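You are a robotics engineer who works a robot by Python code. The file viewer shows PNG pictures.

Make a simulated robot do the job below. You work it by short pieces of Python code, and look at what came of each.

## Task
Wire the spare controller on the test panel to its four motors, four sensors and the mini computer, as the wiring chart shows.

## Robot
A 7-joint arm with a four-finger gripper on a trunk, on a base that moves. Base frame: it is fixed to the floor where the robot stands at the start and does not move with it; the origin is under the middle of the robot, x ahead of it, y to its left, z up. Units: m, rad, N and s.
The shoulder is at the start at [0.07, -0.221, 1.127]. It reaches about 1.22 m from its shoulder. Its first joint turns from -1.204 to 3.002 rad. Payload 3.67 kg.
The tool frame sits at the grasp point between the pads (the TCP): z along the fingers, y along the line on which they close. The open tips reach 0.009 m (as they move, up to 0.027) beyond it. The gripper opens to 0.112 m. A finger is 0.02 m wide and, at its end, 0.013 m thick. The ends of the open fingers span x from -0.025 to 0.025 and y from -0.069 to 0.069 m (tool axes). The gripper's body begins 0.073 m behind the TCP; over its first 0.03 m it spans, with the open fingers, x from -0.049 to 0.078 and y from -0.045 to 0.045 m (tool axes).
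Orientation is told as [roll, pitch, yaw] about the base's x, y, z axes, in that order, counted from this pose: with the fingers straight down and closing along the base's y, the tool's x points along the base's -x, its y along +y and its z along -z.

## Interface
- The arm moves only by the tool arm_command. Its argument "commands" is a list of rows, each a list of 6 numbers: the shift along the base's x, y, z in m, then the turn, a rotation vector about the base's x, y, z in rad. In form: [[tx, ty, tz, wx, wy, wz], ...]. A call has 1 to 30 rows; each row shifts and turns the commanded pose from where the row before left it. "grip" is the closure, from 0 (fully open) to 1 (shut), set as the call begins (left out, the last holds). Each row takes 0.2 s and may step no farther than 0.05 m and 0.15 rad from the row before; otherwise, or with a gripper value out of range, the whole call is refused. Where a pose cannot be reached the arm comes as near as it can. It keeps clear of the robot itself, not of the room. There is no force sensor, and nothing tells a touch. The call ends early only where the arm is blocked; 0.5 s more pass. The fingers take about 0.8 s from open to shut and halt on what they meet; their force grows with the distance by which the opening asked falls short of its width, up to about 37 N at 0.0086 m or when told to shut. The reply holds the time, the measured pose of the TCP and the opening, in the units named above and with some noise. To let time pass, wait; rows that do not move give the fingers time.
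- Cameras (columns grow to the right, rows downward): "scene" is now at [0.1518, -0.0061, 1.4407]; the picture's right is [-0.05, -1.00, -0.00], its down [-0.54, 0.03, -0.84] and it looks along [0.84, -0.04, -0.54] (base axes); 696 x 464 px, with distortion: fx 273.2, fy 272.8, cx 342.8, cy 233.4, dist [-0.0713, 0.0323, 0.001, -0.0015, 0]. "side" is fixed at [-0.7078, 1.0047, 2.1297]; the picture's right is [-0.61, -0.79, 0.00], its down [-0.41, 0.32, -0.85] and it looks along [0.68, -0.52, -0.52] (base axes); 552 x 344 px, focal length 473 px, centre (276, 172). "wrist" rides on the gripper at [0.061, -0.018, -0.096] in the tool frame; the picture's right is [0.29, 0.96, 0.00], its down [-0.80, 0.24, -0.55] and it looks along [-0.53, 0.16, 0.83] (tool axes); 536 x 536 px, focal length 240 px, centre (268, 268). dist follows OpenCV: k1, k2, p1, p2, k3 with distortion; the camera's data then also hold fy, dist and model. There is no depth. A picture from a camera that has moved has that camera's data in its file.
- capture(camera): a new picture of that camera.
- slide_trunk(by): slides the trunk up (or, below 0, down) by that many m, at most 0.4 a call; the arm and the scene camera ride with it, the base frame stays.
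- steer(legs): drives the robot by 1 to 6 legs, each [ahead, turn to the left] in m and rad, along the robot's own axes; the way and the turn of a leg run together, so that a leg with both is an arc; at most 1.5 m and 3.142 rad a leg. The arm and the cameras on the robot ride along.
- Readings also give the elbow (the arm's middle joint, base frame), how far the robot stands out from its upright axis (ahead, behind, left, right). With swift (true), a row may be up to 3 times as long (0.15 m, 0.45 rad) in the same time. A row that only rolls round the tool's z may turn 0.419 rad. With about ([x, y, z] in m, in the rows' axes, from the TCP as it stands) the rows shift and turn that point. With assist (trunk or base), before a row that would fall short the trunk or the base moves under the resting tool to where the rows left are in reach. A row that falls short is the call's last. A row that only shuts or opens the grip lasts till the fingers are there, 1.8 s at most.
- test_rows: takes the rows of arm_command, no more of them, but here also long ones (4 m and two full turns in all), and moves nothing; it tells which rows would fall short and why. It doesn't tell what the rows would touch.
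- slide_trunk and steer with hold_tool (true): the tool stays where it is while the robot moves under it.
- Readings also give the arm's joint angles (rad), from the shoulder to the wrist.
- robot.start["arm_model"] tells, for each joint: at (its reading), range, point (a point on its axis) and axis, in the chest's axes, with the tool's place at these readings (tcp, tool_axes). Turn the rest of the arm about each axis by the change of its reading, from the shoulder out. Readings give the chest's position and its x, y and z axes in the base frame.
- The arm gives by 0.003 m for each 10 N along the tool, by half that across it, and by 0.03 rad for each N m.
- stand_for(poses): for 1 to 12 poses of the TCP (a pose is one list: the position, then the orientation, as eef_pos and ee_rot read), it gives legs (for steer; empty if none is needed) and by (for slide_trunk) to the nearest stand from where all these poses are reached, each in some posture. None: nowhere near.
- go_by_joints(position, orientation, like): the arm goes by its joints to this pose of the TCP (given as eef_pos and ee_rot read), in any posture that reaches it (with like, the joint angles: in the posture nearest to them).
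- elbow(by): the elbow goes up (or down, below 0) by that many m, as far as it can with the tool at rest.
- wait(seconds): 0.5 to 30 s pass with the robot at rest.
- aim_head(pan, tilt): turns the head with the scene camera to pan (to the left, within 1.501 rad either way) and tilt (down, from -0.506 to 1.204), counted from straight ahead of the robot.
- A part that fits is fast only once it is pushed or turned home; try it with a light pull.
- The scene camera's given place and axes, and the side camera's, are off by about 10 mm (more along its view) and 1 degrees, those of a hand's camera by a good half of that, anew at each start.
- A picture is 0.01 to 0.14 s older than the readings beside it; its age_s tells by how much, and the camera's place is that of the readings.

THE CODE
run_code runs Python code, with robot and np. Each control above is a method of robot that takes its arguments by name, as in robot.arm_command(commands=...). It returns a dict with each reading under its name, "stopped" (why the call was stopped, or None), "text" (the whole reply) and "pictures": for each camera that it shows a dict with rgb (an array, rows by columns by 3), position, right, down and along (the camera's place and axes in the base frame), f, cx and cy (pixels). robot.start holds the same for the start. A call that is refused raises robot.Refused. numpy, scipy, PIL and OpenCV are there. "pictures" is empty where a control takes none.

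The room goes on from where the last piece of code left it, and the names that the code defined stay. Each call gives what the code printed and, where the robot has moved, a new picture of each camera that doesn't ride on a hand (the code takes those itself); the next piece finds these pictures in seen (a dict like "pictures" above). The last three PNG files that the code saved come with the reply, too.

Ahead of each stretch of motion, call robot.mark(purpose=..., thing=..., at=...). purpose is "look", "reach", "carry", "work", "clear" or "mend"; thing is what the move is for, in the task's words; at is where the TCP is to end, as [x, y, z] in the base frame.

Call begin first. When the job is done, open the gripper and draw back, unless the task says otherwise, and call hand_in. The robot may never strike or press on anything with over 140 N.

Request:
begin()

```text
The code runs in /workdir/runs/start0.
t: 0.0
eef_pos: [0.4552, -0.5761, 0.9993]
ee_rot: [0.0, -0.001, -0.001]
opening: 0.1119
joint angles: [2.958, 0.365, -0.644, 2.173, -0.297, -0.62, -0.466]
elbow: [0.186, -0.4258, 1.5911]
trunk travel left (down, up): [-0.575, 0.265]
robot x, y, heading: [-0.0022, 0.0023, -0.001]
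stands out: [0.525, 0.28, 0.3, 0.654]
chest position: [0.0008, -0.0003, 1.1266]
chest axes: [[1.0, 0.0, -0.0001], [0.0, 1.0, 0.0005], [0.0001, -0.0005, 1.0]]
head pan, tilt: [-0.052, 0.574]
at 0 s; pictures: scene, side
```

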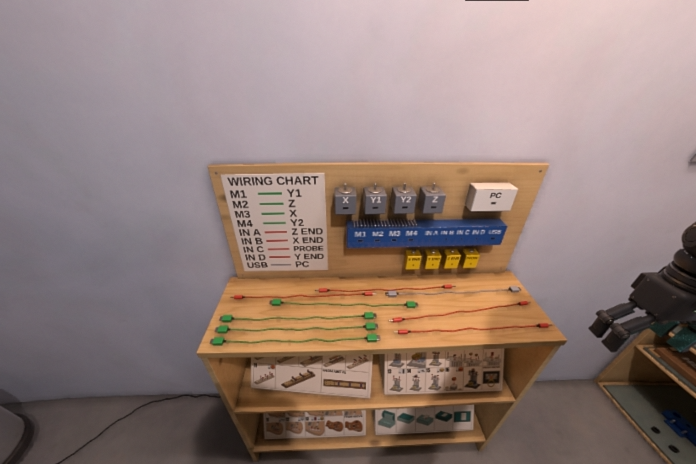

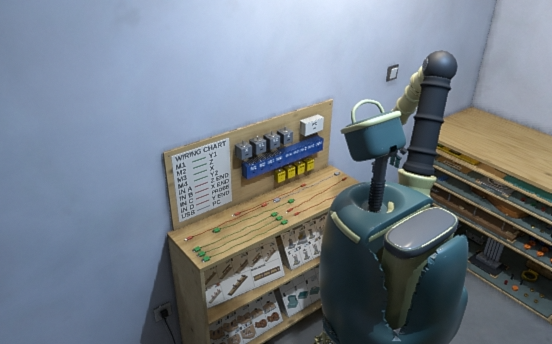

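```python
import numpy as np, cv2, json
from PIL import Image
s=robot.start
for k,v in s.items():
    if k!='pictures': print(k, v)
for k,p in s['pictures'].items():
    print(k,{a:(b if a!='rgb' else b.shape) for a,b in p.items()})
def crop(rgb,x0,y0,x1,y1,sc,name):
    im=Image.fromarray(rgb[y0:y1,x0:x1]).resize((int((x1-x0)*sc),int((y1-y0)*sc)),Image.LANCZOS); im.save(name)
crop(s['pictures']['scene']['rgb'],190,150,580,370,4,'a.png')
w=robot.capture(camera='wrist')
print({a:(b if a!='rgb' else b.shape) for a,b in w['pictures']['wrist'].items()})
Image.fromarray(w['pictures']['wrist']['rgb']).save('w.png')
print(w['text'])
```

```text
stopped None
text t: 0.0
eef_pos: [0.4552, -0.5761, 0.9993]
ee_rot: [0.0, -0.001, -0.001]
opening: 0.1119
joint angles: [2.958, 0.365, -0.644, 2.173, -0.297, -0.62, -0.466]
elbow: [0.186, -0.4258, 1.5911]
trunk travel left (down, up): [-0.575, 0.265]
robot x, y, heading: [-0.0022, 0.0023, -0.001]
stands out: [0.525, 0.28, 0.3, 0.654]
chest position: [0.0008, -0.0003, 1.1266]
chest axes: [[1.0, 0.0, -0.0001], [0.0, 1.0, 0.0005], [0.0001, -0.0005, 1.0]]
head pan, tilt: [-0.052, 0.574]
t 0.0
eef_pos [0.4552, -0.5761, 0.9993]
ee_rot [0.0, -0.001, -0.001]
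opening 0.1119
joint angles [2.958, 0.365, -0.644, 2.173, -0.297, -0.62, -0.466]
elbow [0.186, -0.4258, 1.5911]
trunk travel left (down, up) [-0.575, 0.265]
robot x, y, heading [-0.0022, 0.0023, -0.001]
stands out [0.525, 0.28, 0.3, 0.654]
chest position [0.0008, -0.0003, 1.1266]
chest axes [[1.0, 0.0, -0.0001], [0.0, 1.0, 0.0005], [0.0001, -0.0005, 1.0]]
head pan, tilt [-0.052, 0.574]
arm_model {'at': [2.95798, 0.3639, -0.64438, 2.17293, -0.29671, -0.61994, -0.46635], 'range': [[-1.15192, 2.96706], [-0.40143, 2.56563], [-2.56563, 2.56563], [0.03491, 2.51327], [-2.86234, 2.86234], [-2.00713, 2.00713], [-3.00197, 3.00197]], 'point': [[0.0699, -0.1356, 0.0002], [0.0699, -0.2209, 0.0002], [0.0965, -0.2764, 0.1436], [0.1858, -0.4263, 0.4651], [0.2862, -0.4888, 0.3604], [0.4556, -0.5742, 0.0948], [0.4556, -0.5742, 0.0398]], 'axis': [[0.0, -1.0, 0.0005], [0.9832, -0.0001, -0.1824], [0.1705, -0.3555, 0.919], [0.6426, 0.7472, 0.1698], [0.5191, -0.2615, -0.8137], [-0.4498, -0.8931, 0.0001], [0.0002, -0.0003, -1.0]], 'slides': [False, False, False, False, False, False, False], 'tcp': [0.4557, -0.5742, -0.1267], 'tool_axes': [[-1.0, 0.0001, -0.0002], [0.0001, 1.0, -0.0003], [0.0002, -0.0003, -1.0]]}
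scene {'position': array([ 0.1518, -0.0061,  1.4407]), 'right': array([-5.290e-02, -9.986e-01, -5.000e-04]), 'down': array([-0.5431,  0.0292, -0.8391]), 'along': array([ 0.838 , -0.0441, -0.5439]), 'f': 273.2, 'cx': 342.8, 'cy': 233.4, 'fy': 272.8, 'dist': array([-0.0713,  0.0323,  0.001 , -0.0015,  0.    ]), 'model': 'radial', 'age_s': 0.04, 'rgb': (464, 696, 3)}
wrist {'position': array([ 0.3945, -0.5929,  1.0951]), 'right': array([-0.2888,  0.9574,  0.0017]), 'down': array([0.7977, 0.2396, 0.5534]), 'along': array([ 0.5294,  0.1612, -0.8329]), 'f': 240.3, 'cx': 268.0, 'cy': 268.0, 'age_s': 0.041, 'rgb': (536, 536, 3)}
side {'position': array([-0.7078,  1.0047,  2.1297]), 'right': array([-0.6129, -0.7901,  0.    ]), 'down': array([-0.4098,  0.3179, -0.855 ]), 'along': array([ 0.6756, -0.5241, -0.5186]), 'f': 472.6, 'cx': 276.0, 'cy': 172.0, 'age_s': 0.024, 'rgb': (344, 552, 3)}
{'position': array([ 0.3945, -0.5929,  1.0951]), 'right': array([-0.2888,  0.9574,  0.0017]), 'down': array([0.7977, 0.2396, 0.5534]), 'along': array([ 0.5294,  0.1612, -0.8329]), 'f': 240.3, 'cx': 268.0, 'cy': 268.0, 'age_s': 0.041, 'rgb': (536, 536, 3)}
taken
at 0 s; pictures: a.png, w.png
```

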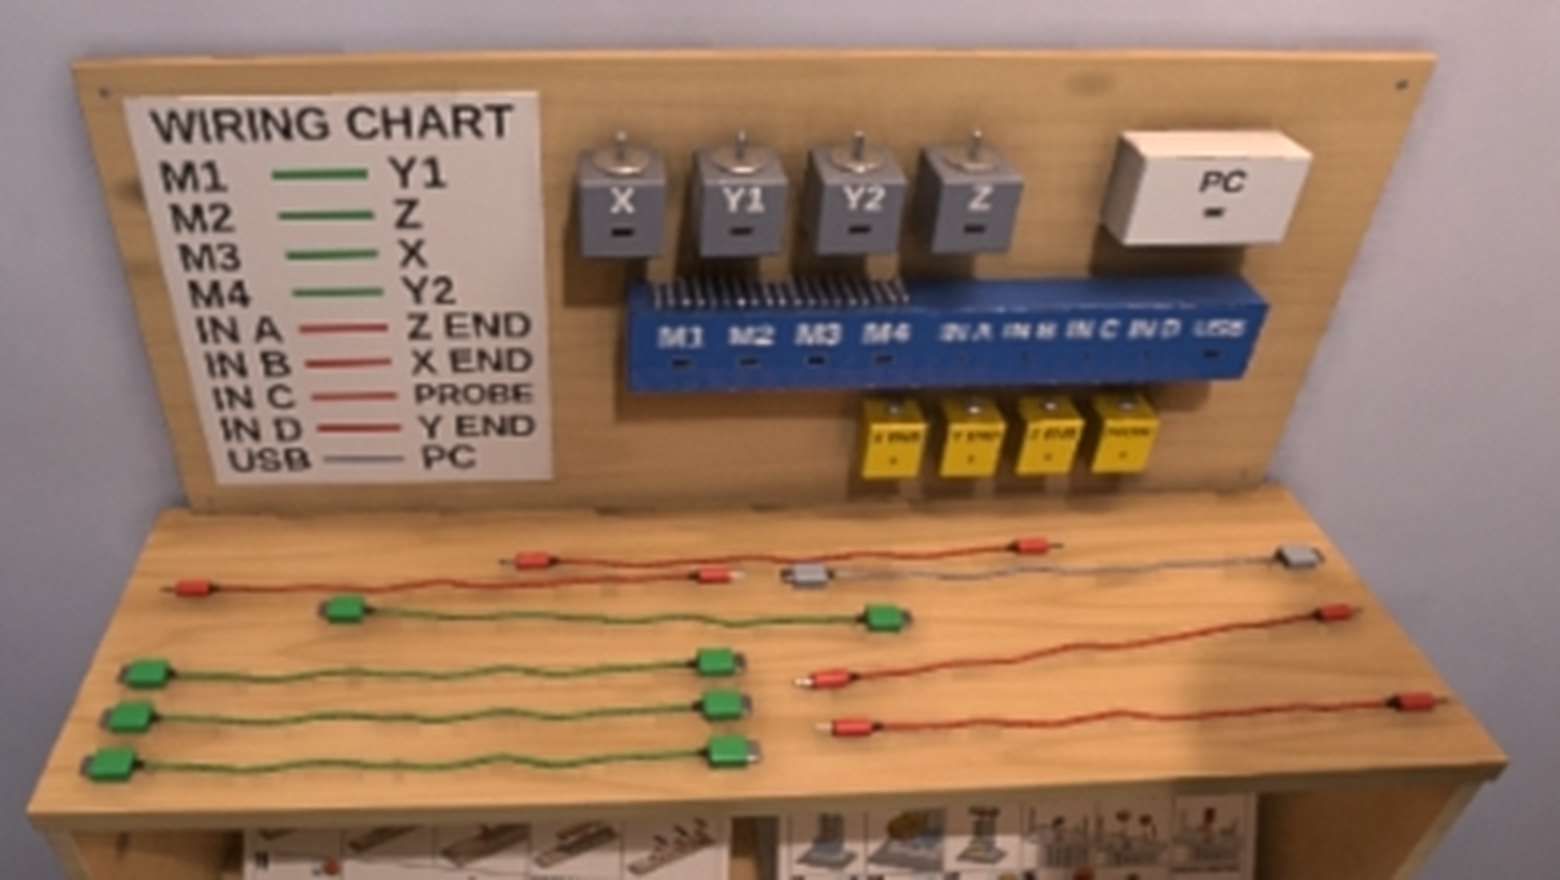

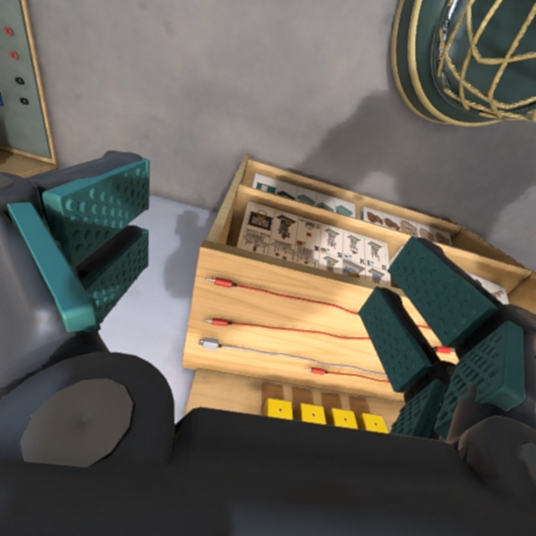

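```python
import time
lib = r'''
import numpy as np, cv2
from PIL import Image, ImageDraw
from scipy.spatial.transform import Rotation as Rot
def camR(p): 
    R=np.array([p['right'],p['down'],p['along']],float).T
    u,_,vt=np.linalg.svd(R); return u@vt
def camK(p): return np.array([[p['f'],0,p['cx']],[0,p.get('fy',p['f']),p['cy']],[0,0,1.]])
def ray(p,uv):
    d=np.array(p.get('dist',np.zeros(5)),float)
    x=cv2.undistortPointsIter(np.array([[uv]],float),camK(p),d,None,None,(cv2.TERM_CRITERIA_COUNT,50,0))[0,0]
    v=camR(p)@np.array([x[0],x[1],1.]); return np.array(p['position'],float),v/np.linalg.norm(v)
def proj(p,X):
    X=np.atleast_2d(np.array(X,float)); c=(X-np.array(p['position']))@camR(p)
    uv,_=cv2.projectPoints(c,np.zeros(3),np.zeros(3),camK(p),np.array(p.get('dist',np.zeros(5)),float))
    return uv[:,0]
def tri(obs):
    A=np.zeros((3,3));b=np.zeros(3);rs=[ray(p,uv) for p,uv in obs]
    for o,d in rs:
        M=np.eye(3)-np.outer(d,d);A+=M;b+=M@o
    X=np.linalg.solve(A,b)
    return X,[float(np.linalg.norm(np.cross(X-o,d))) for o,d in rs]
def onplane(p,uv,n,c):
    o,d=ray(p,uv); n=np.array(n,float); return o+d*(c-n@o)/(n@d)
def crop(rgb,x0,y0,x1,y1,sc,name,grid=0,pts=None,gain=1.0):
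    a=rgb[y0:y1,x0:x1]
    if gain!=1.0: a=(255*(a/255.)**(1/gain)).clip(0,255).astype(np.uint8)
    im=Image.fromarray(a).resize((int((x1-x0)*sc),int((y1-y0)*sc)),Image.BICUBIC)
    d=ImageDraw.Draw(im)
    if grid:
        for x in range((x0//grid+1)*grid,x1,grid):
            X=(x-x0+.5)*sc; d.line([X,0,X,8],fill=(255,255,0)); d.text((X+2,8),str(x),fill=(255,255,0))
        for y in range((y0//grid+1)*grid,y1,grid):
            Y=(y-y0+.5)*sc; d.line([0,Y,8,Y],fill=(255,255,0)); d.text((10,Y-5),str(y),fill=(255,255,0))
    if pts is not None:
        for u,v in pts:
            X=(u-x0+.5)*sc;Y=(v-y0+.5)*sc
            d.line([X-5,Y,X+5,Y],fill=(0,255,255));d.line([X,Y-5,X,Y+5],fill=(0,255,255))
    if name: im.save(name)
    return im
'''
open('lib.py','w').write(lib); exec(lib)
def avg(cam,n=6):
    ps=[robot.capture(camera=cam)['pictures'][cam] for _ in range(n)]
    p=dict(ps[-1]); p['rgb']=np.mean([q['rgb'] for q in ps],0).round().astype(np.uint8)
    for k in('position','right','down','along'): p[k]=np.mean([q[k] for q in ps],0)
    return p
S0=avg('scene');D0=avg('side');W0=avg('wrist')
crop(D0['rgb'],155,90,375,290,6,'a.png',10)
crop(W0['rgb'],170,220,470,450,5,'b.png',10)
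crop(S0['rgb'],320,170,540,300,7,'c.png',10)
print(robot.capture(camera='scene').keys())
```

```text
dict_keys(['stopped', 'text', 'taken', 'pictures'])
at 0 s; pictures: a.png, b.png, c.png
```

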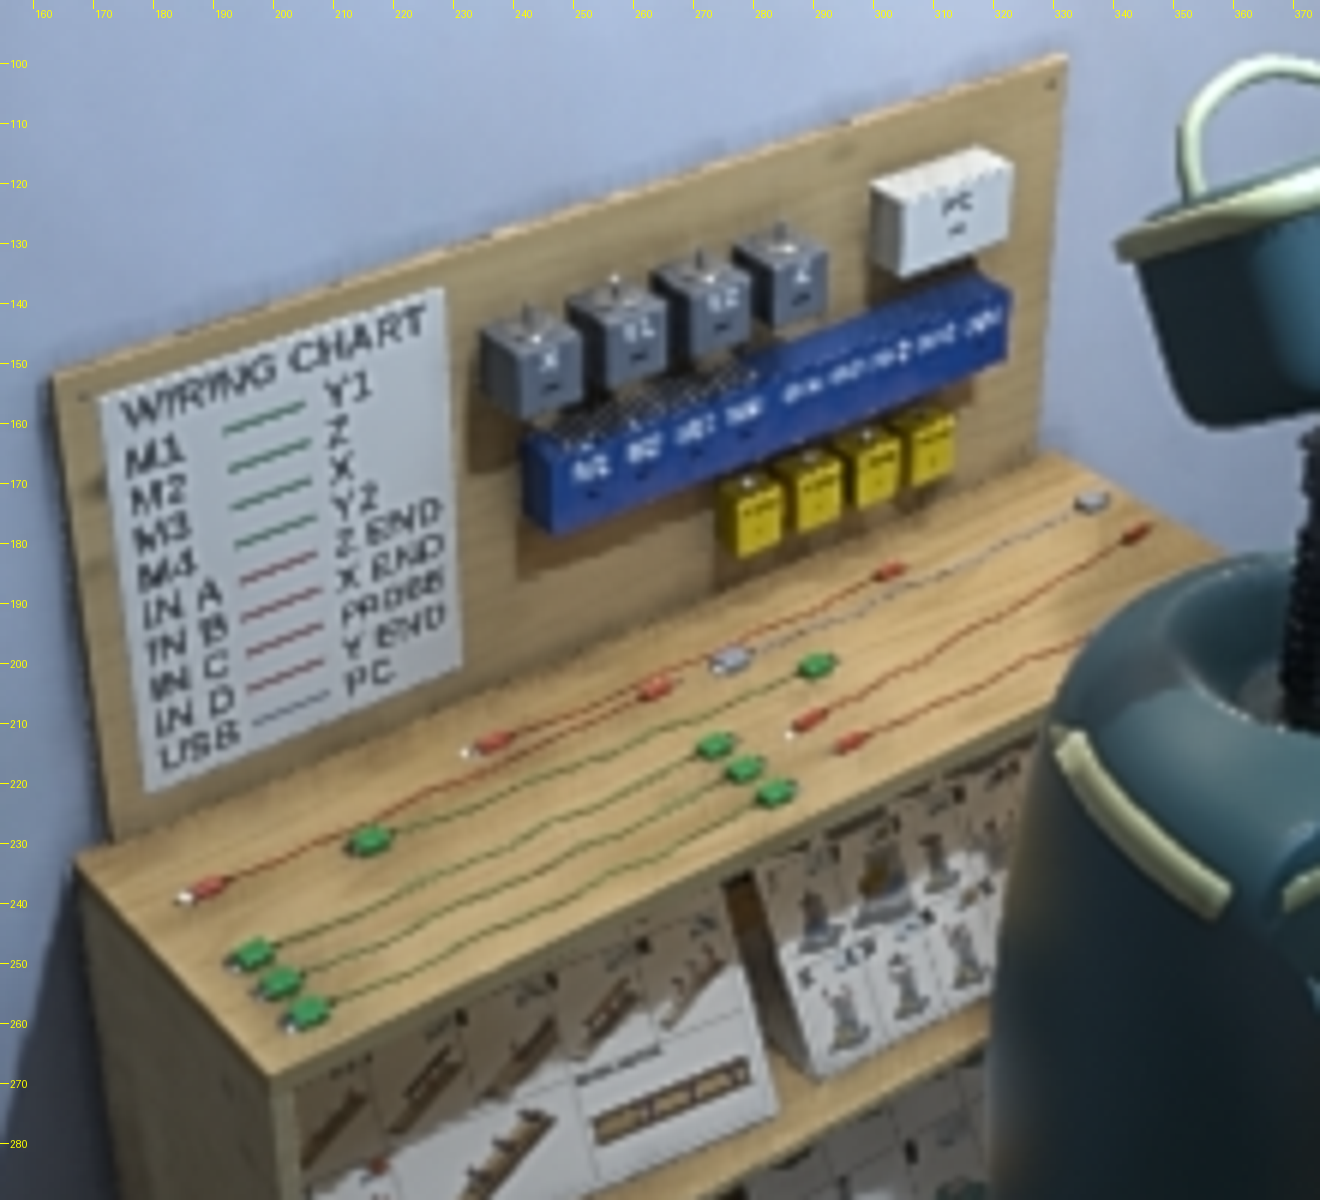

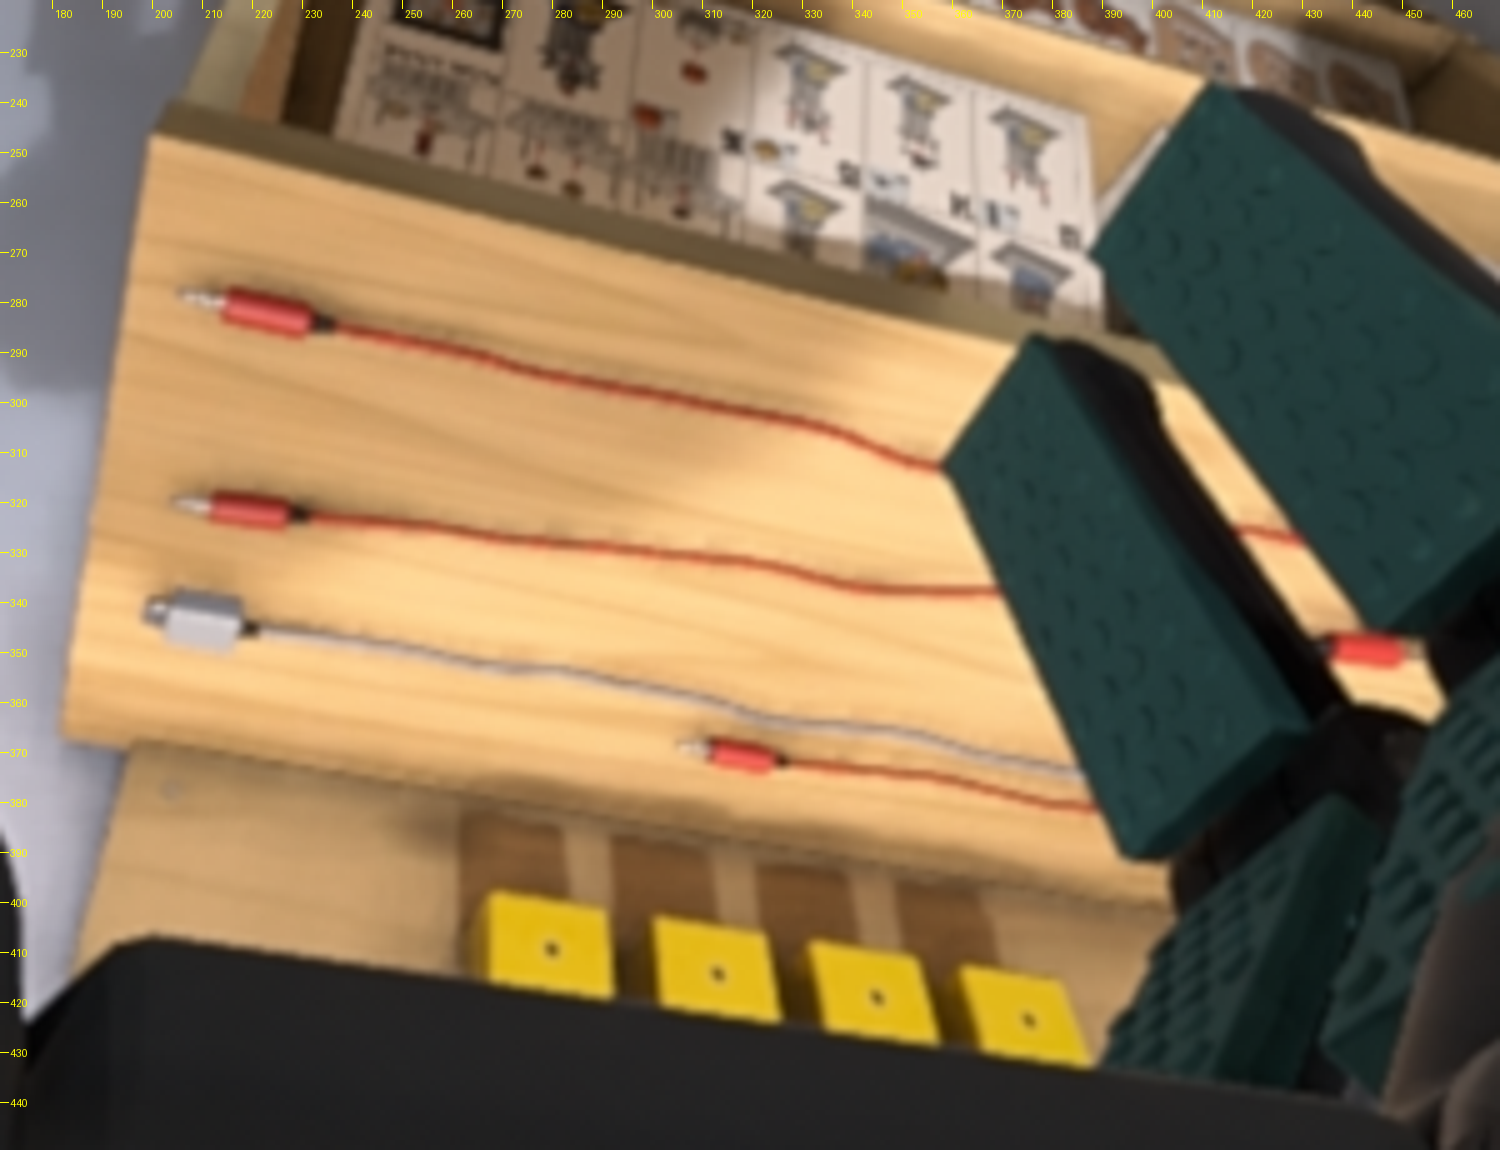

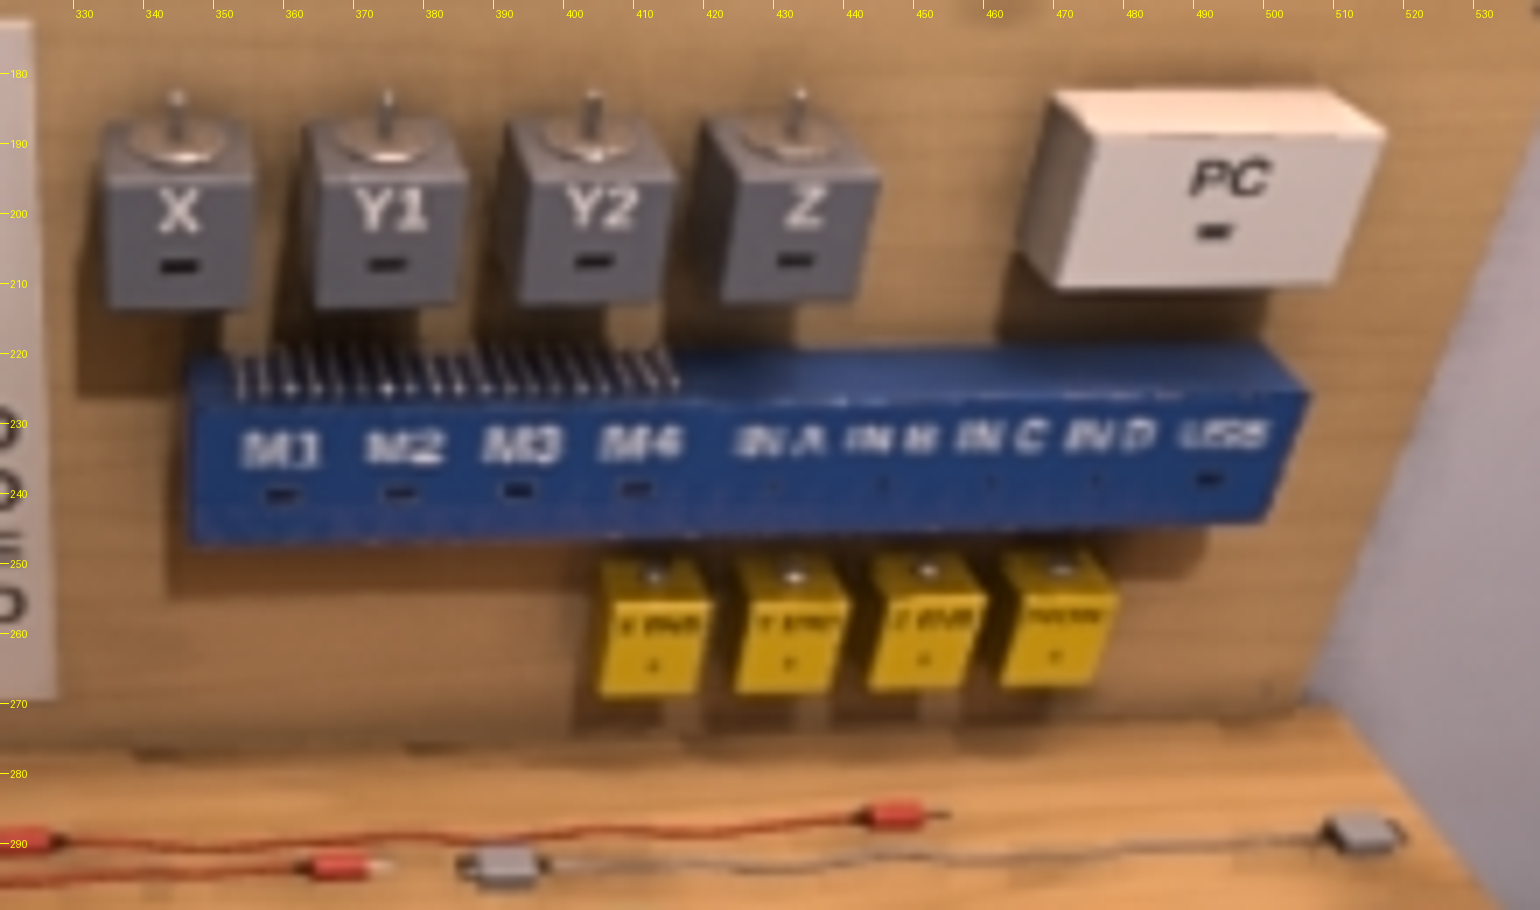

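```python
def sc_(x,y): return (320+x/7-.5,170+y/7-.5)
def sa_(x,y): return (190+x/4-.5,150+y/4-.5)
def d_(x,y): return (155+x/6-.5,90+y/6-.5)
def w_(x,y): return (170+x/5-.5,220+y/5-.5)
C={
'X':[(S0,sc_(180,266)),(D0,d_(552,387))],
'Y1':[(S0,sc_(387,264)),(D0,d_(641,356))],
'Y2':[(S0,sc_(594,262)),(D0,d_(723,326))],
'Z':[(S0,sc_(795,261)),(D0,d_(802,297))],
'PC':[(S0,sc_(1214,233)),(D0,d_(957,229))],
'M1':[(S0,sc_(282,495)),(D0,d_(594,494))],
'M4':[(S0,sc_(636,489)),(D0,d_(745,433))],
'XEND':[(S0,sc_(653,666)),(D0,d_(760,529)),(W0,w_(1029,1020))],
'YEND':[(S0,sc_(790,663)),(W0,w_(877,997))],
'ZEND':[(S0,sc_(924,660)),(W0,w_(717,973))],
'PROBE':[(S0,sc_(1055,657)),(W0,w_(552,949))],
'FL':[(S0,sa_(28,812)),(D0,d_(272,1075))],
'FR':[(S0,sa_(1506,762)),(W0,w_(150,134))],
'BR':[(S0,sa_(1283,484)),(W0,w_(62,737)),(D0,d_(1057,450))],
'TL':[(S0,sa_(73,66)),(D0,d_(53,378))],
'TR':[(S0,sa_(1436,58)),(D0,d_(1068,58))],
'greyR':[(S0,sa_(1298,556)),(D0,d_(1092,501)),(W0,w_(203,622))],
'red1R':[(S0,sa_(1032,546)),(D0,d_(889,571)),(W0,w_(742,756))],
'red3R':[(S0,sa_(1335,612)),(D0,d_(1134,535)),(W0,w_(250,511))],
'red4R':[(S0,sa_(1414,702)),(W0,w_(267,312))],
'g4L':[(S0,sa_(110,764)),(D0,d_(308,1012))],
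'g4R':[(S0,sa_(728,751)),(D0,d_(775,792))],
}
for k,o in C.items():
    X,e=tri(o); print(k,X.round(4),np.round(e,4))
```

```text
X [ 0.8753 -0.0524  1.0687] [0.0052 0.0052]
Y1 [ 0.8837 -0.1427  1.0625] [0.0049 0.0049]
Y2 [ 0.9061 -0.2412  1.0487] [0.0042 0.0042]
Z [ 0.9355 -0.3477  1.0305] [0.0033 0.0033]
PC [ 1.0551 -0.6352  0.9717] [0.0053 0.0053]
M1 [ 0.8898 -0.1009  0.9439] [0.009 0.009]
M4 [ 0.9244 -0.2822  0.9188] [0.0104 0.0104]
XEND [ 0.8326 -0.2498  0.8792] [0.0216 0.0241 0.0119]
YEND [ 0.8036 -0.3252  0.8871] [0.0032 0.0032]
ZEND [ 0.8023 -0.3881  0.8874] [0.0027 0.0027]
PROBE [ 0.8002 -0.4498  0.8884] [0.0023 0.0023]
FL [0.6069 0.3659 0.7921] [0.0125 0.0125]
FR [ 0.5631 -0.6355  0.8118] [0.0038 0.0038]
BR [ 0.8755 -0.6373  0.7996] [0.0241 0.0071 0.0251]
TL [0.9083 0.3328 1.1938] [0.004 0.004]
TR [ 0.9656 -0.7012  1.158 ] [0.021 0.021]
greyR [ 0.7796 -0.5916  0.8065] [0.0242 0.0274 0.0076]
red1R [ 0.8013 -0.3691  0.8079] [0.0226 0.0257 0.0107]
red3R [ 0.7169 -0.5842  0.8065] [0.0244 0.0284 0.0074]
red4R [ 0.605  -0.5943  0.8231] [0.0026 0.0026]
g4L [0.6378 0.3187 0.8   ] [0.0131 0.0131]
g4R [ 0.6432 -0.106   0.787 ] [0.0183 0.0183]
at 0 s; pictures: none, as the robot has not moved
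```

```python
zt=0.812
P={'r1L':(533,560),'r1R':(1032,546),'r2L':(193,587),'r2R':(714,575),'uL':(810,574),'uR':(1298,556),'g1L':(344,608),'g1R':(884,617),'g2L':(146,673),'g2R':(716,661),'g3L':(129,715),'g3R':(722,705),'g4L':(110,764),'g4R':(728,751),'r3L':(830,679),'r3R':(1335,612),'r4L':(851,727),'r4R':(1414,702)}
for k,v in P.items(): print(k,onplane(S0,sa_(*v),[0,0,1],zt+.007).round(3))
for k,v in {'FL':(28,812),'FR':(1506,762),'BR':(1283,484),'BL':(163,510),'pl':(190,511),'pr':(1265,486)}.items(): print(k,onplane(S0,sa_(*v),[0,0,1],zt).round(3))
for k,v in {'X':(180,266),'Y1':(387,264),'Y2':(594,262),'Z':(795,261),'PC':(1214,233),'M1':(282,495),'M2':(400,493),'M3':(518,491),'M4':(636,489),'A':(773,487),'B':(882,485),'C':(992,483),'D':(1097,481),'USB':(1210,479),'XE':(653,666),'YE':(790,663),'ZE':(924,660),'PR':(1055,657)}.items(): print(k,onplane(S0,sc_(*v),[1,0,0],.803).round(3))
for nm,a,b in [('red body',(222,305),(311,320)),('red pin',(178,297),(222,305)),('red sr',(311,320),(335,324)),('grey body',(165,620),(240,625))]:
    print(nm,np.linalg.norm(onplane(W0,w_(*a),[0,0,1],zt+.007)-onplane(W0,w_(*b),[0,0,1],zt+.007)))
crop(S0['rgb'],570,220,696,380,8,'a.png',10,gain=1.6)
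crop(W0['rgb'],0,0,536,536,2.5,'b.png',20,gain=1.5)
crop(S0['rgb'],200,280,420,360,7,'c.png',10)
```

```text
r1L [0.785 0.025 0.819]
r1R [ 0.777 -0.381  0.819]
r2L [0.768 0.289 0.819]
r2R [ 0.761 -0.117  0.819]
uL [ 0.757 -0.193  0.819]
uR [ 0.75  -0.597  0.819]
g1L [0.741 0.168 0.819]
g1R [ 0.709 -0.24   0.819]
g2L [0.684 0.301 0.819]
g2R [ 0.675 -0.108  0.819]
g3L [0.647 0.302 0.819]
g3R [ 0.637 -0.107  0.819]
g4L [0.608 0.302 0.819]
g4R [ 0.599 -0.106  0.819]
r3L [ 0.654 -0.186  0.819]
r3R [ 0.69  -0.591  0.819]
r4L [ 0.613 -0.192  0.819]
r4R [ 0.605 -0.597  0.819]
FL [0.579 0.347 0.812]
FR [ 0.558 -0.633  0.812]
BR [ 0.845 -0.642  0.812]
BL [0.867 0.342 0.812]
pl [0.864 0.319 0.812]
pr [ 0.844 -0.624  0.812]
X [ 0.803 -0.047  1.101]
Y1 [ 0.803 -0.127  1.099]
Y2 [ 0.803 -0.209  1.098]
Z [ 0.803 -0.289  1.097]
PC [ 0.803 -0.462  1.106]
M1 [ 0.803 -0.09   0.993]
M2 [ 0.803 -0.139  0.992]
M3 [ 0.803 -0.189  0.991]
M4 [ 0.803 -0.24   0.99 ]
A [ 0.803 -0.299  0.989]
B [ 0.803 -0.348  0.988]
C [ 0.803 -0.397  0.988]
D [ 0.803 -0.445  0.987]
USB [ 0.803 -0.497  0.986]
XE [ 0.803 -0.261  0.893]
YE [ 0.803 -0.325  0.892]
ZE [ 0.803 -0.388  0.89 ]
PR [ 0.803 -0.452  0.889]
red body 0.02554290598464957
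red pin 0.012479765312278828
red sr 0.006963044560539627
grey body 0.02595171535471427
at 0 s; pictures: a.png, b.png, c.png
```

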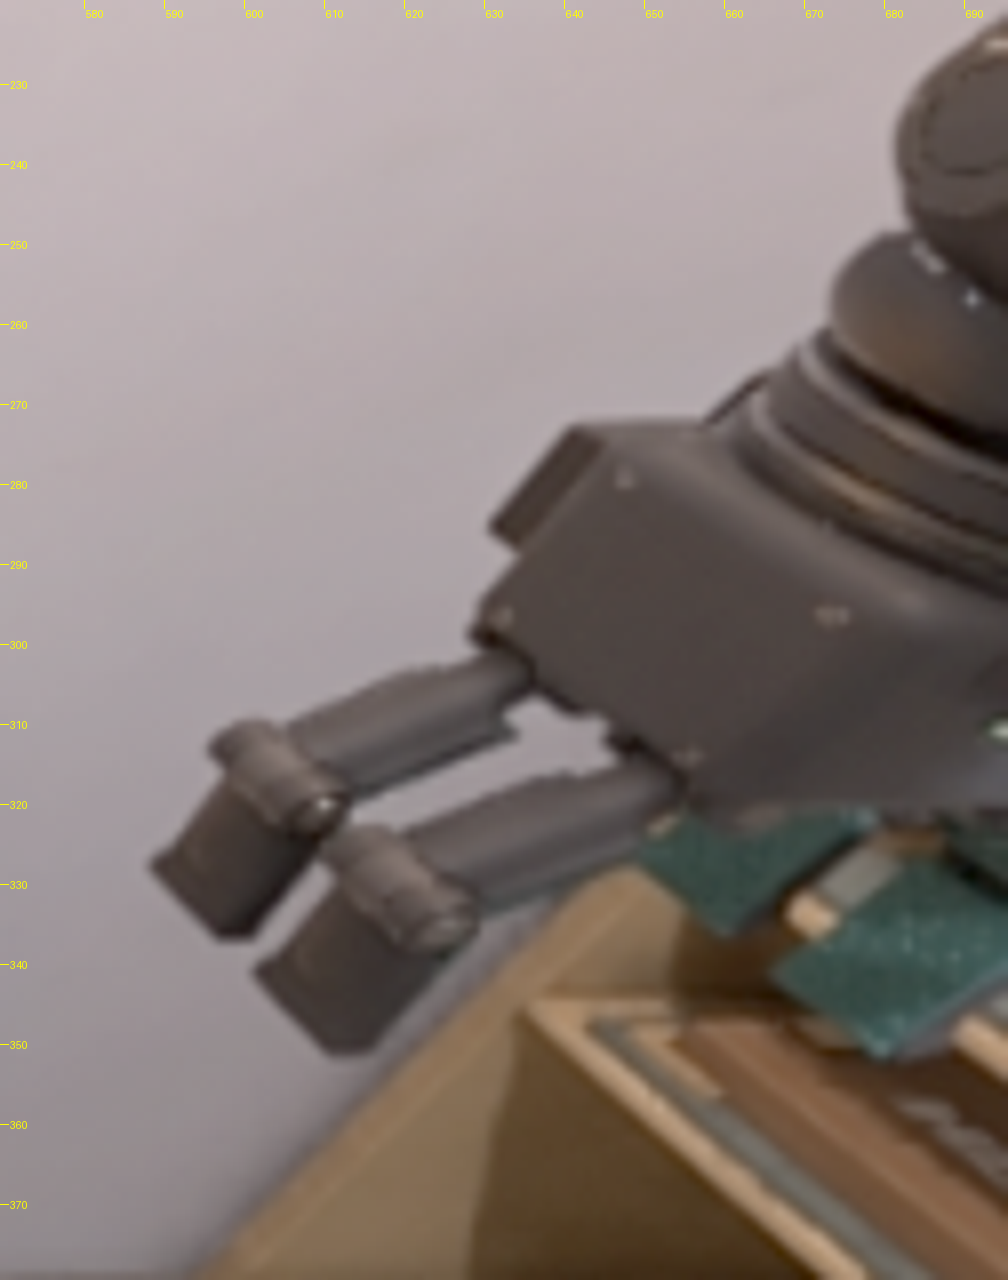

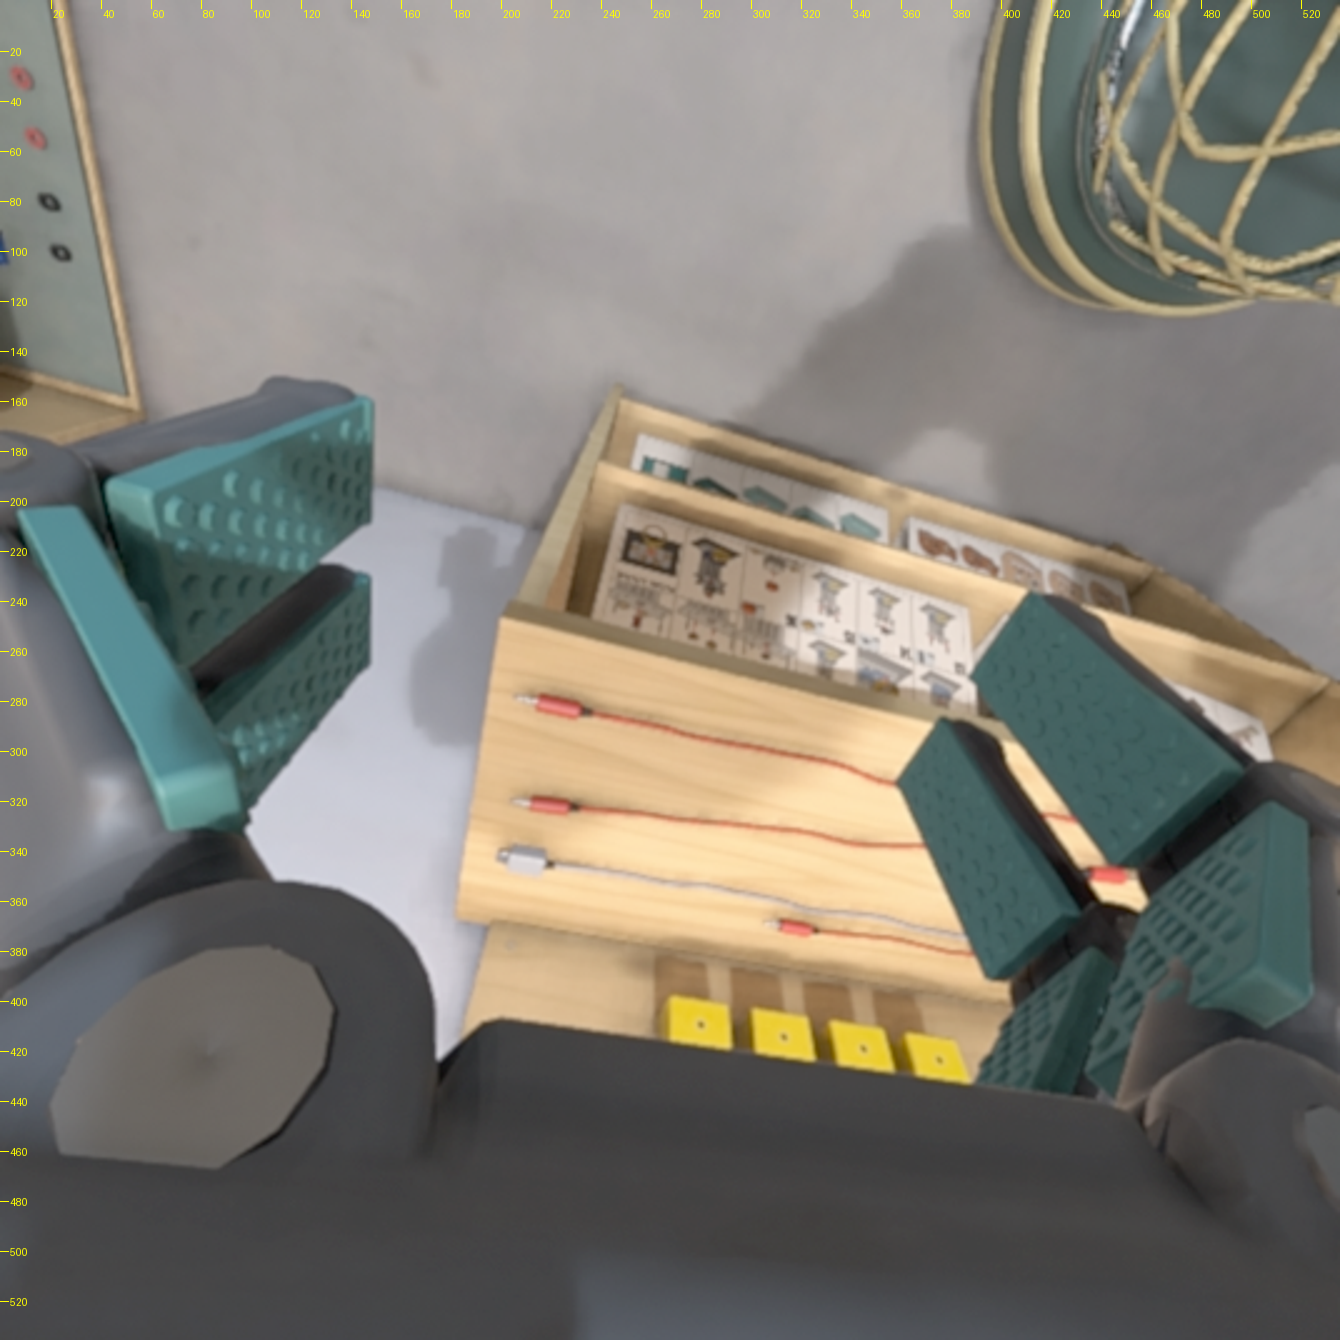

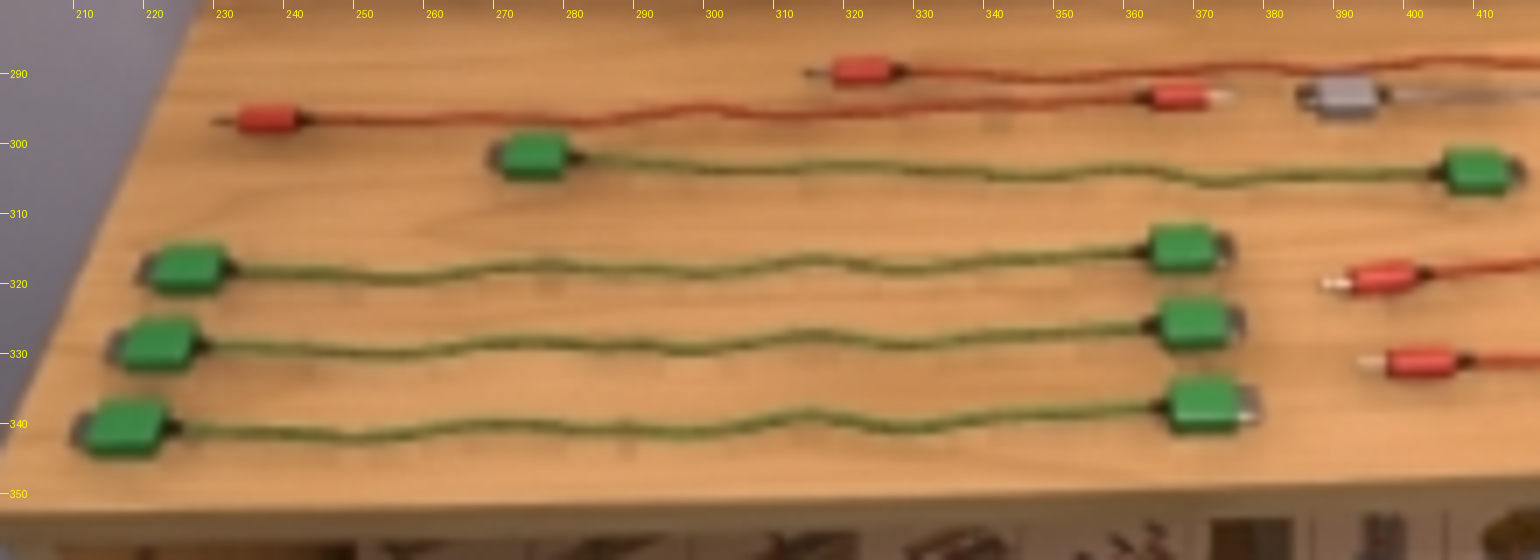

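```python
R0=np.diag([-1.,1,-1])
def Rof(e): return Rot.from_euler('xyz',e).as_matrix()@R0
def eul(R): return Rot.from_matrix(R@R0.T).as_euler('xyz')
p0=np.array(s['eef_pos']);Rt=Rof(s['ee_rot'])
Wt=dict(W0); Wt['position']=Rt.T@(W0['position']-p0)
for k in('right','down','along'): Wt[k]=Rt.T@W0[k]
print(Wt['position'],Wt['right'],Wt['down'],Wt['along'])
f=lambda x,y:(x/2.5-.5,y/2.5-.5)
for nm,pts,yy in [('R near',[(1032,592),(972,676),(1240,770),(1122,865)],.056),('R far',[(943,717),(897,780),(1078,915),(988,978)],.056),('L near',[(372,402),(372,522),(155,495)],-.056),('L far',[(370,575),(370,665)],-.056)]:
    for q in pts: print(nm,onplane(Wt,f(*q),[0,1,0],yy).round(4))
for q in [(80,507),(20,510),(228,775),(160,795),(243,822),(168,828)]: print('Lprox',onplane(Wt,f(*q),[1,0,0],.025).round(4))
for q in [(1270,802),(1308,822),(1268,995),(1310,985)]: print('Rprox',onplane(Wt,f(*q),[1,0,0],.025).round(4))
poses=[[.605,-.57,.84,0,-.09,-1.571],[.61,.28,.84,0,-.09,1.571],[.76,-.45,.90,0,-.09,0],[.76,-.05,1.11,0,-.09,0],[.76,-.5,1.11,0,-.09,0],[.77,.27,.84,0,-.09,1.571]]
print(robot.stand_for(poses=poses)['text'])
print(robot.test_rows(commands=[[.15,0,-.08,0,0,-1.571]])['text'])
```

```text
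[ 0.06058734 -0.01686069 -0.09586064] [ 0.28975541  0.95711072 -0.00198976] [-0.798013    0.24039758 -0.55260226] [-0.52840537  0.16172932  0.83342882]
R near [ 0.0348  0.056  -0.0023]
R near [ 0.0164  0.056  -0.002 ]
R near [ 0.0352  0.056  -0.0471]
R near [ 0.0173  0.056  -0.0461]
R far [ 0.0061  0.056  -0.0019]
R far [-0.0122  0.056  -0.0014]
R far [ 0.0079  0.056  -0.047 ]
R far [-0.0117  0.056  -0.0451]
L near [ 0.0314 -0.056   0.0043]
L near [ 0.011  -0.056   0.0056]
L near [ 0.0315 -0.056  -0.0425]
L far [ 0.0007 -0.056   0.0054]
L far [-0.0206 -0.056   0.0067]
Lprox [ 0.025  -0.0674 -0.0369]
Lprox [ 0.025  -0.0701 -0.0401]
Lprox [ 0.025  -0.0372 -0.066 ]
Lprox [ 0.025  -0.0397 -0.0685]
Lprox [ 0.025  -0.0344 -0.0694]
Lprox [ 0.025  -0.0378 -0.0708]
Rprox [ 0.025   0.0837 -0.0346]
Rprox [ 0.025   0.0875 -0.0374]
Rprox [ 0.025   0.049  -0.0675]
Rprox [ 0.025   0.056  -0.0655]
legs: [[0.075, 0.0]]
by: 0.0
every row is in reach
at 0 s; pictures: scene, side
```

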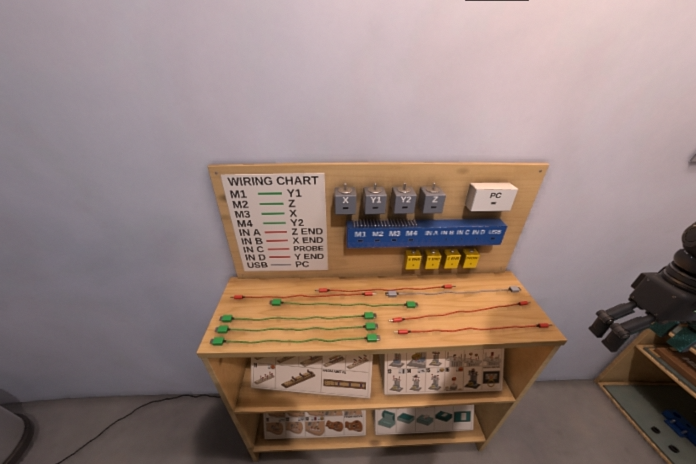

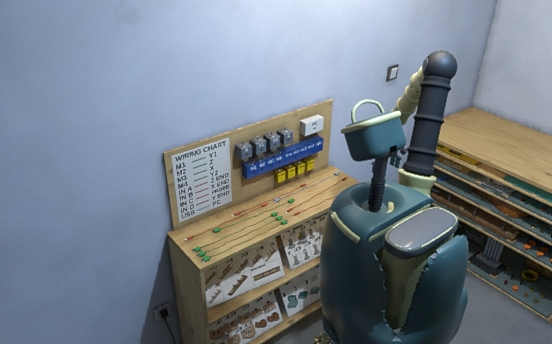

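```python
def rowsto(p,R,p1,R1): return list(np.array(p1)-p)+list(Rot.from_matrix(R1@R.T).as_rotvec())
for q in poses+[[.61,-.17,.84,0,-.09,1.571],[.6,-.13,.84,0,-.09,-1.571],[.76,-.09,1.0,0,-.09,0],[.78,0,.84,0,-.09,1.571],[.78,.1,.84,0,-.09,-1.571]]:
    r=robot.test_rows(commands=[rowsto(p0,Rt,q[:3],Rof(q[3:]))]); print(q,r['text'], robot.stand_for(poses=[q])['text'].replace('\n',' '))
AM=s['arm_model']
def fk(q,chest=np.array([0.0008,-0.0003,1.1266])):
    R=np.eye(3);t=np.zeros(3);pts=[]
    for i in range(7):
        a=np.array(AM['axis'][i]);c=np.array(AM['point'][i]);pts.append(R@c+t+chest)
        Ri=Rot.from_rotvec(a/np.linalg.norm(a)*(q[i]-AM['at'][i])).as_matrix()
        t=R@(c-Ri@c)+t;R=R@Ri
    return R@np.array(AM['tcp'])+t+chest,R@np.array(AM['tool_axes']).T,np.array(pts)
from scipy.optimize import least_squares
lo,hi=np.array(AM['range']).T
def ik(p,R,q0,chest=np.array([0.0008,-0.0003,1.1266])):
    def r(q):
        a,b,_=fk(q,chest);return np.r_[(a-p)*10,Rot.from_matrix(b@R.T).as_rotvec()*3,.02*(q-q0)]
    z=least_squares(r,np.clip(q0,lo+1e-3,hi-1e-3),bounds=(lo,hi));return z.x,np.abs(z.fun[:6]).max()
for q in poses:
    x,e=ik(np.array(q[:3]),Rof(q[3:]),np.array(AM['at']));print(q,x.round(2),round(e,4),fk(x)[2][3].round(2))
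```

```text
[0.605, -0.57, 0.84, 0, -0.09, -1.571] every row is in reach legs: [] by: 0.0
[0.61, 0.28, 0.84, 0, -0.09, 1.571] every row is in reach legs: [] by: 0.0
[0.76, -0.45, 0.9, 0, -0.09, 0] every row is in reach legs: [] by: 0.0
[0.76, -0.05, 1.11, 0, -0.09, 0] every row is in reach legs: [] by: 0.0
[0.76, -0.5, 1.11, 0, -0.09, 0] every row is in reach legs: [] by: 0.0
[0.77, 0.27, 0.84, 0, -0.09, 1.571] every row is in reach legs: [[0.075, 0.0]] by: 0.0
[0.61, -0.17, 0.84, 0, -0.09, 1.571] every row is in reach legs: [] by: 0.0
[0.6, -0.13, 0.84, 0, -0.09, -1.571] would fall short: row 1 (row 1: the arm would meet the robot's body; short by 0.11 m and 0.349 rad; another posture of the arm reaches the last pose; with assist the robot looks for a place from which the rows are in reach) legs: [] by: 0.0
[0.76, -0.09, 1.0, 0, -0.09, 0] every row is in reach legs: [] by: 0.0
[0.78, 0, 0.84, 0, -0.09, 1.571] every row is in reach legs: [] by: 0.0
[0.78, 0.1, 0.84, 0, -0.09, -1.571] would fall short: row 1 (row 1: the arm would meet the robot's body; short by 0.323 m and 0.663 rad; another posture of the arm reaches the last pose; with assist the robot looks for a place from which the rows are in reach) legs: [] by: 0.0
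[0.605, -0.57, 0.84, 0, -0.09, -1.571] [ 2.35  0.18 -0.56  1.93  0.48 -0.44  0.62] 0.0002 [ 0.45 -0.33  1.46]
[0.61, 0.28, 0.84, 0, -0.09, 1.571] [ 2.32 -0.4   0.63  1.67 -0.28 -0.56 -0.63] 0.0001 [0.43 0.   1.43]
[0.76, -0.45, 0.9, 0, -0.09, 0] [ 2.42  0.27 -0.2   1.72 -0.07 -0.57 -0.28] 0.0001 [ 0.43 -0.37  1.48]
[0.76, -0.05, 1.11, 0, -0.09, 0] [ 2.69 -0.24  0.11  1.69  0.19 -0.9   0.1 ] 0.0001 [ 0.32 -0.09  1.57]
[0.76, -0.5, 1.11, 0, -0.09, 0] [ 2.66  0.26 -0.28  1.59 -0.08 -0.93 -0.33] 0.0001 [ 0.33 -0.37  1.55]
[0.77, 0.27, 0.84, 0, -0.09, 1.571] [ 2.14 -0.4   0.47  1.28 -0.16 -0.78 -0.89] 0.0002 [ 0.49 -0.    1.36]
at 0 s; pictures: scene, side
```

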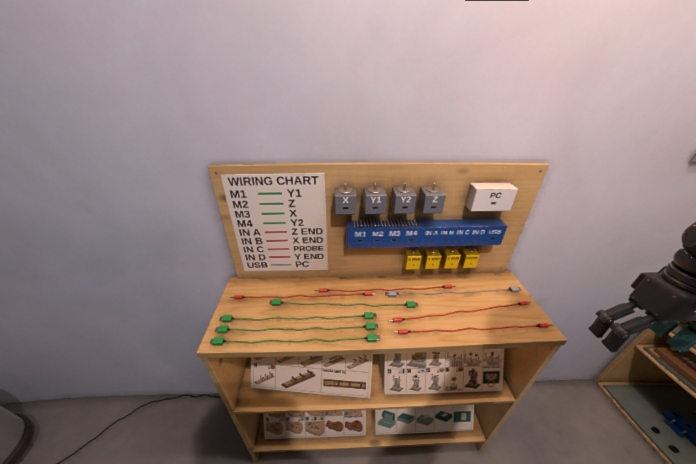

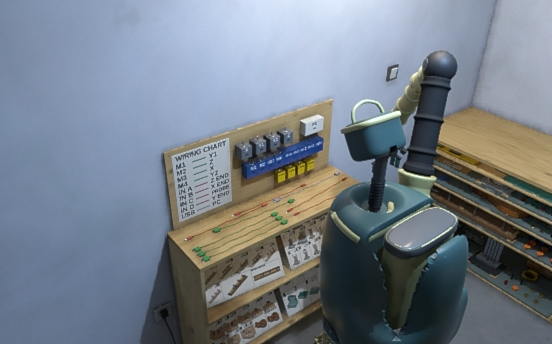

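```python
import pickle
a=robot.capture(camera='wrist')['pictures']['wrist'];b=robot.capture(camera='wrist')['pictures']['wrist']
print('noise',np.std(a['rgb'].astype(float)-b['rgb']),a['position']-b['position'])
class G: pass
g=G(); g.p=np.array([0.4555,-0.5750,0.9996]); g.R=Rof([0,0,0]); g.last=s; g.views=[]; g.grip=0
def Rpose(yaw,tilt=0,roll=0):
    return Rot.from_euler('z',yaw,degrees=True).as_matrix()@Rot.from_euler('x',roll,degrees=True).as_matrix()@Rot.from_euler('y',-tilt,degrees=True).as_matrix()@R0
from scipy.interpolate import PchipInterpolator
from scipy.spatial.transform import Slerp
def plan(way,v=0.04,w=0.13,ease=True):
    ps=[g.p]+[np.array(x[0],float) for x in way];Rs=[g.R]+[x[1] for x in way]
    c=[max(np.linalg.norm(ps[i+1]-ps[i])/v,Rot.from_matrix(Rs[i+1]@Rs[i].T).magnitude()/w,1e-3) for i in range(len(way))]
    T=np.r_[0,np.cumsum(c)];P=PchipInterpolator(T,np.array(ps));S=Slerp(T,Rot.from_matrix(np.array(Rs)))
    n=int(np.ceil(T[-1]-1e-6))+(1 if ease and T[-1]>1.5 else 0)
    while True:
        wt=np.ones(n)
        if ease and n>2: wt[0]=.6;wt[-1]=.45
        tt=np.clip(np.r_[0,np.cumsum(wt)]/wt.sum()*T[-1],0,T[-1])
        pp=P(tt);RR=S(tt)
        rows=np.c_[np.diff(pp,axis=0),(RR[1:]*RR[:-1].inv()).as_rotvec()]
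        if np.linalg.norm(rows[:,:3],axis=1).max()<.0495 and np.linalg.norm(rows[:,3:],axis=1).max()<.149: return rows
        n+=1
def meas(r=None):
    r=r or g.last; return np.array(r['eef_pos']),Rof(r['ee_rot'])
def go(way,grip=None,v=0.04,w=0.13,test=True,pad=0,quiet=False):
    rows=plan(way,v,w)
    if pad: rows=np.r_[rows,np.zeros((pad,6))]
    if test:
        t=robot.test_rows(commands=rows[:30].tolist())['text']
        if 'every row is in reach' not in t: raise RuntimeError(t)
    for i in range(0,len(rows),30):
        kw={} if grip is None else {'grip':float(grip)}
        r=robot.arm_command(commands=rows[i:i+30].tolist(),**kw); g.last=r
        if r['stopped']: 
            print('STOPPED',r['stopped'],r['text']); g.p,g.R=meas(r); raise RuntimeError('stopped')
    if grip is not None: g.grip=grip
    g.p=np.array(way[-1][0],float);g.R=way[-1][1]
    p,R=meas(r)
    if not quiet: print('t',r['t'],'pos',p,'err mm',((p-g.p)*1e3).round(1),'rot err deg',np.degrees(Rot.from_matrix(R@g.R.T).as_rotvec()).round(2),'open',r['opening'],'q',r['joint angles'])
    return r
def shot(name=None,n=4):
    W=avg('wrist',n); W['tp'],W['tR']=meas(); W['open']=g.last['opening']; W['cp']=g.p.copy();W['cR']=g.R.copy(); W['rd']={k:v for k,v in g.last.items() if k!='pictures'}
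    g.views.append(W)
    if name: crop(W['rgb'],0,0,536,536,2.5,name,20,gain=1.2)
    print('view',len(g.views)-1); return W
W0['tp'],W0['tR']=p0,Rt;W0['open']=.1119;g.views.append(W0)
robot.mark(purpose='reach',thing='red sensor lead, left plug',at=[0.613,-0.21,0.84])
r=go([([.56,-.50,1.04],Rpose(4,25))]);print(r['text'],r['pictures'].keys())
W1=shot('a.png')
```

```text
noise 1.4493831509448918 [0. 0. 0.]
t 2.0 pos [ 0.5613 -0.4989  1.0408] err mm [1.3 1.1 0.8] rot err deg [ 0.05  0.08 -0.14] open 0.1119 q [2.96, 0.251, -0.552, 2.243, 0.529, -0.307, -1.159]
t: 2.0
eef_pos: [0.5613, -0.4989, 1.0408]
ee_rot: [0.001, -0.435, 0.067]
opening: 0.1119
joint angles: [2.96, 0.251, -0.552, 2.243, 0.529, -0.307, -1.159]
elbow: [0.1897, -0.3695, 1.6146]
joints allow a turn about the tool's z of: [4.712, -1.745]
trunk travel left (down, up): [-0.575, 0.265]
robot x, y, heading: [-0.0022, 0.0023, -0.001]
stands out: [0.592, 0.28, 0.3, 0.579]
chest position: [0.0008, -0.0001, 1.1269]
chest axes: [[1.0, 0.0001, -0.0001], [-0.0001, 1.0, 0.0004], [0.0001, -0.0004, 1.0]]
head pan, tilt: [-0.052, 0.574] dict_keys([])
view 1
at 2 s; pictures: scene, side, a.png
```

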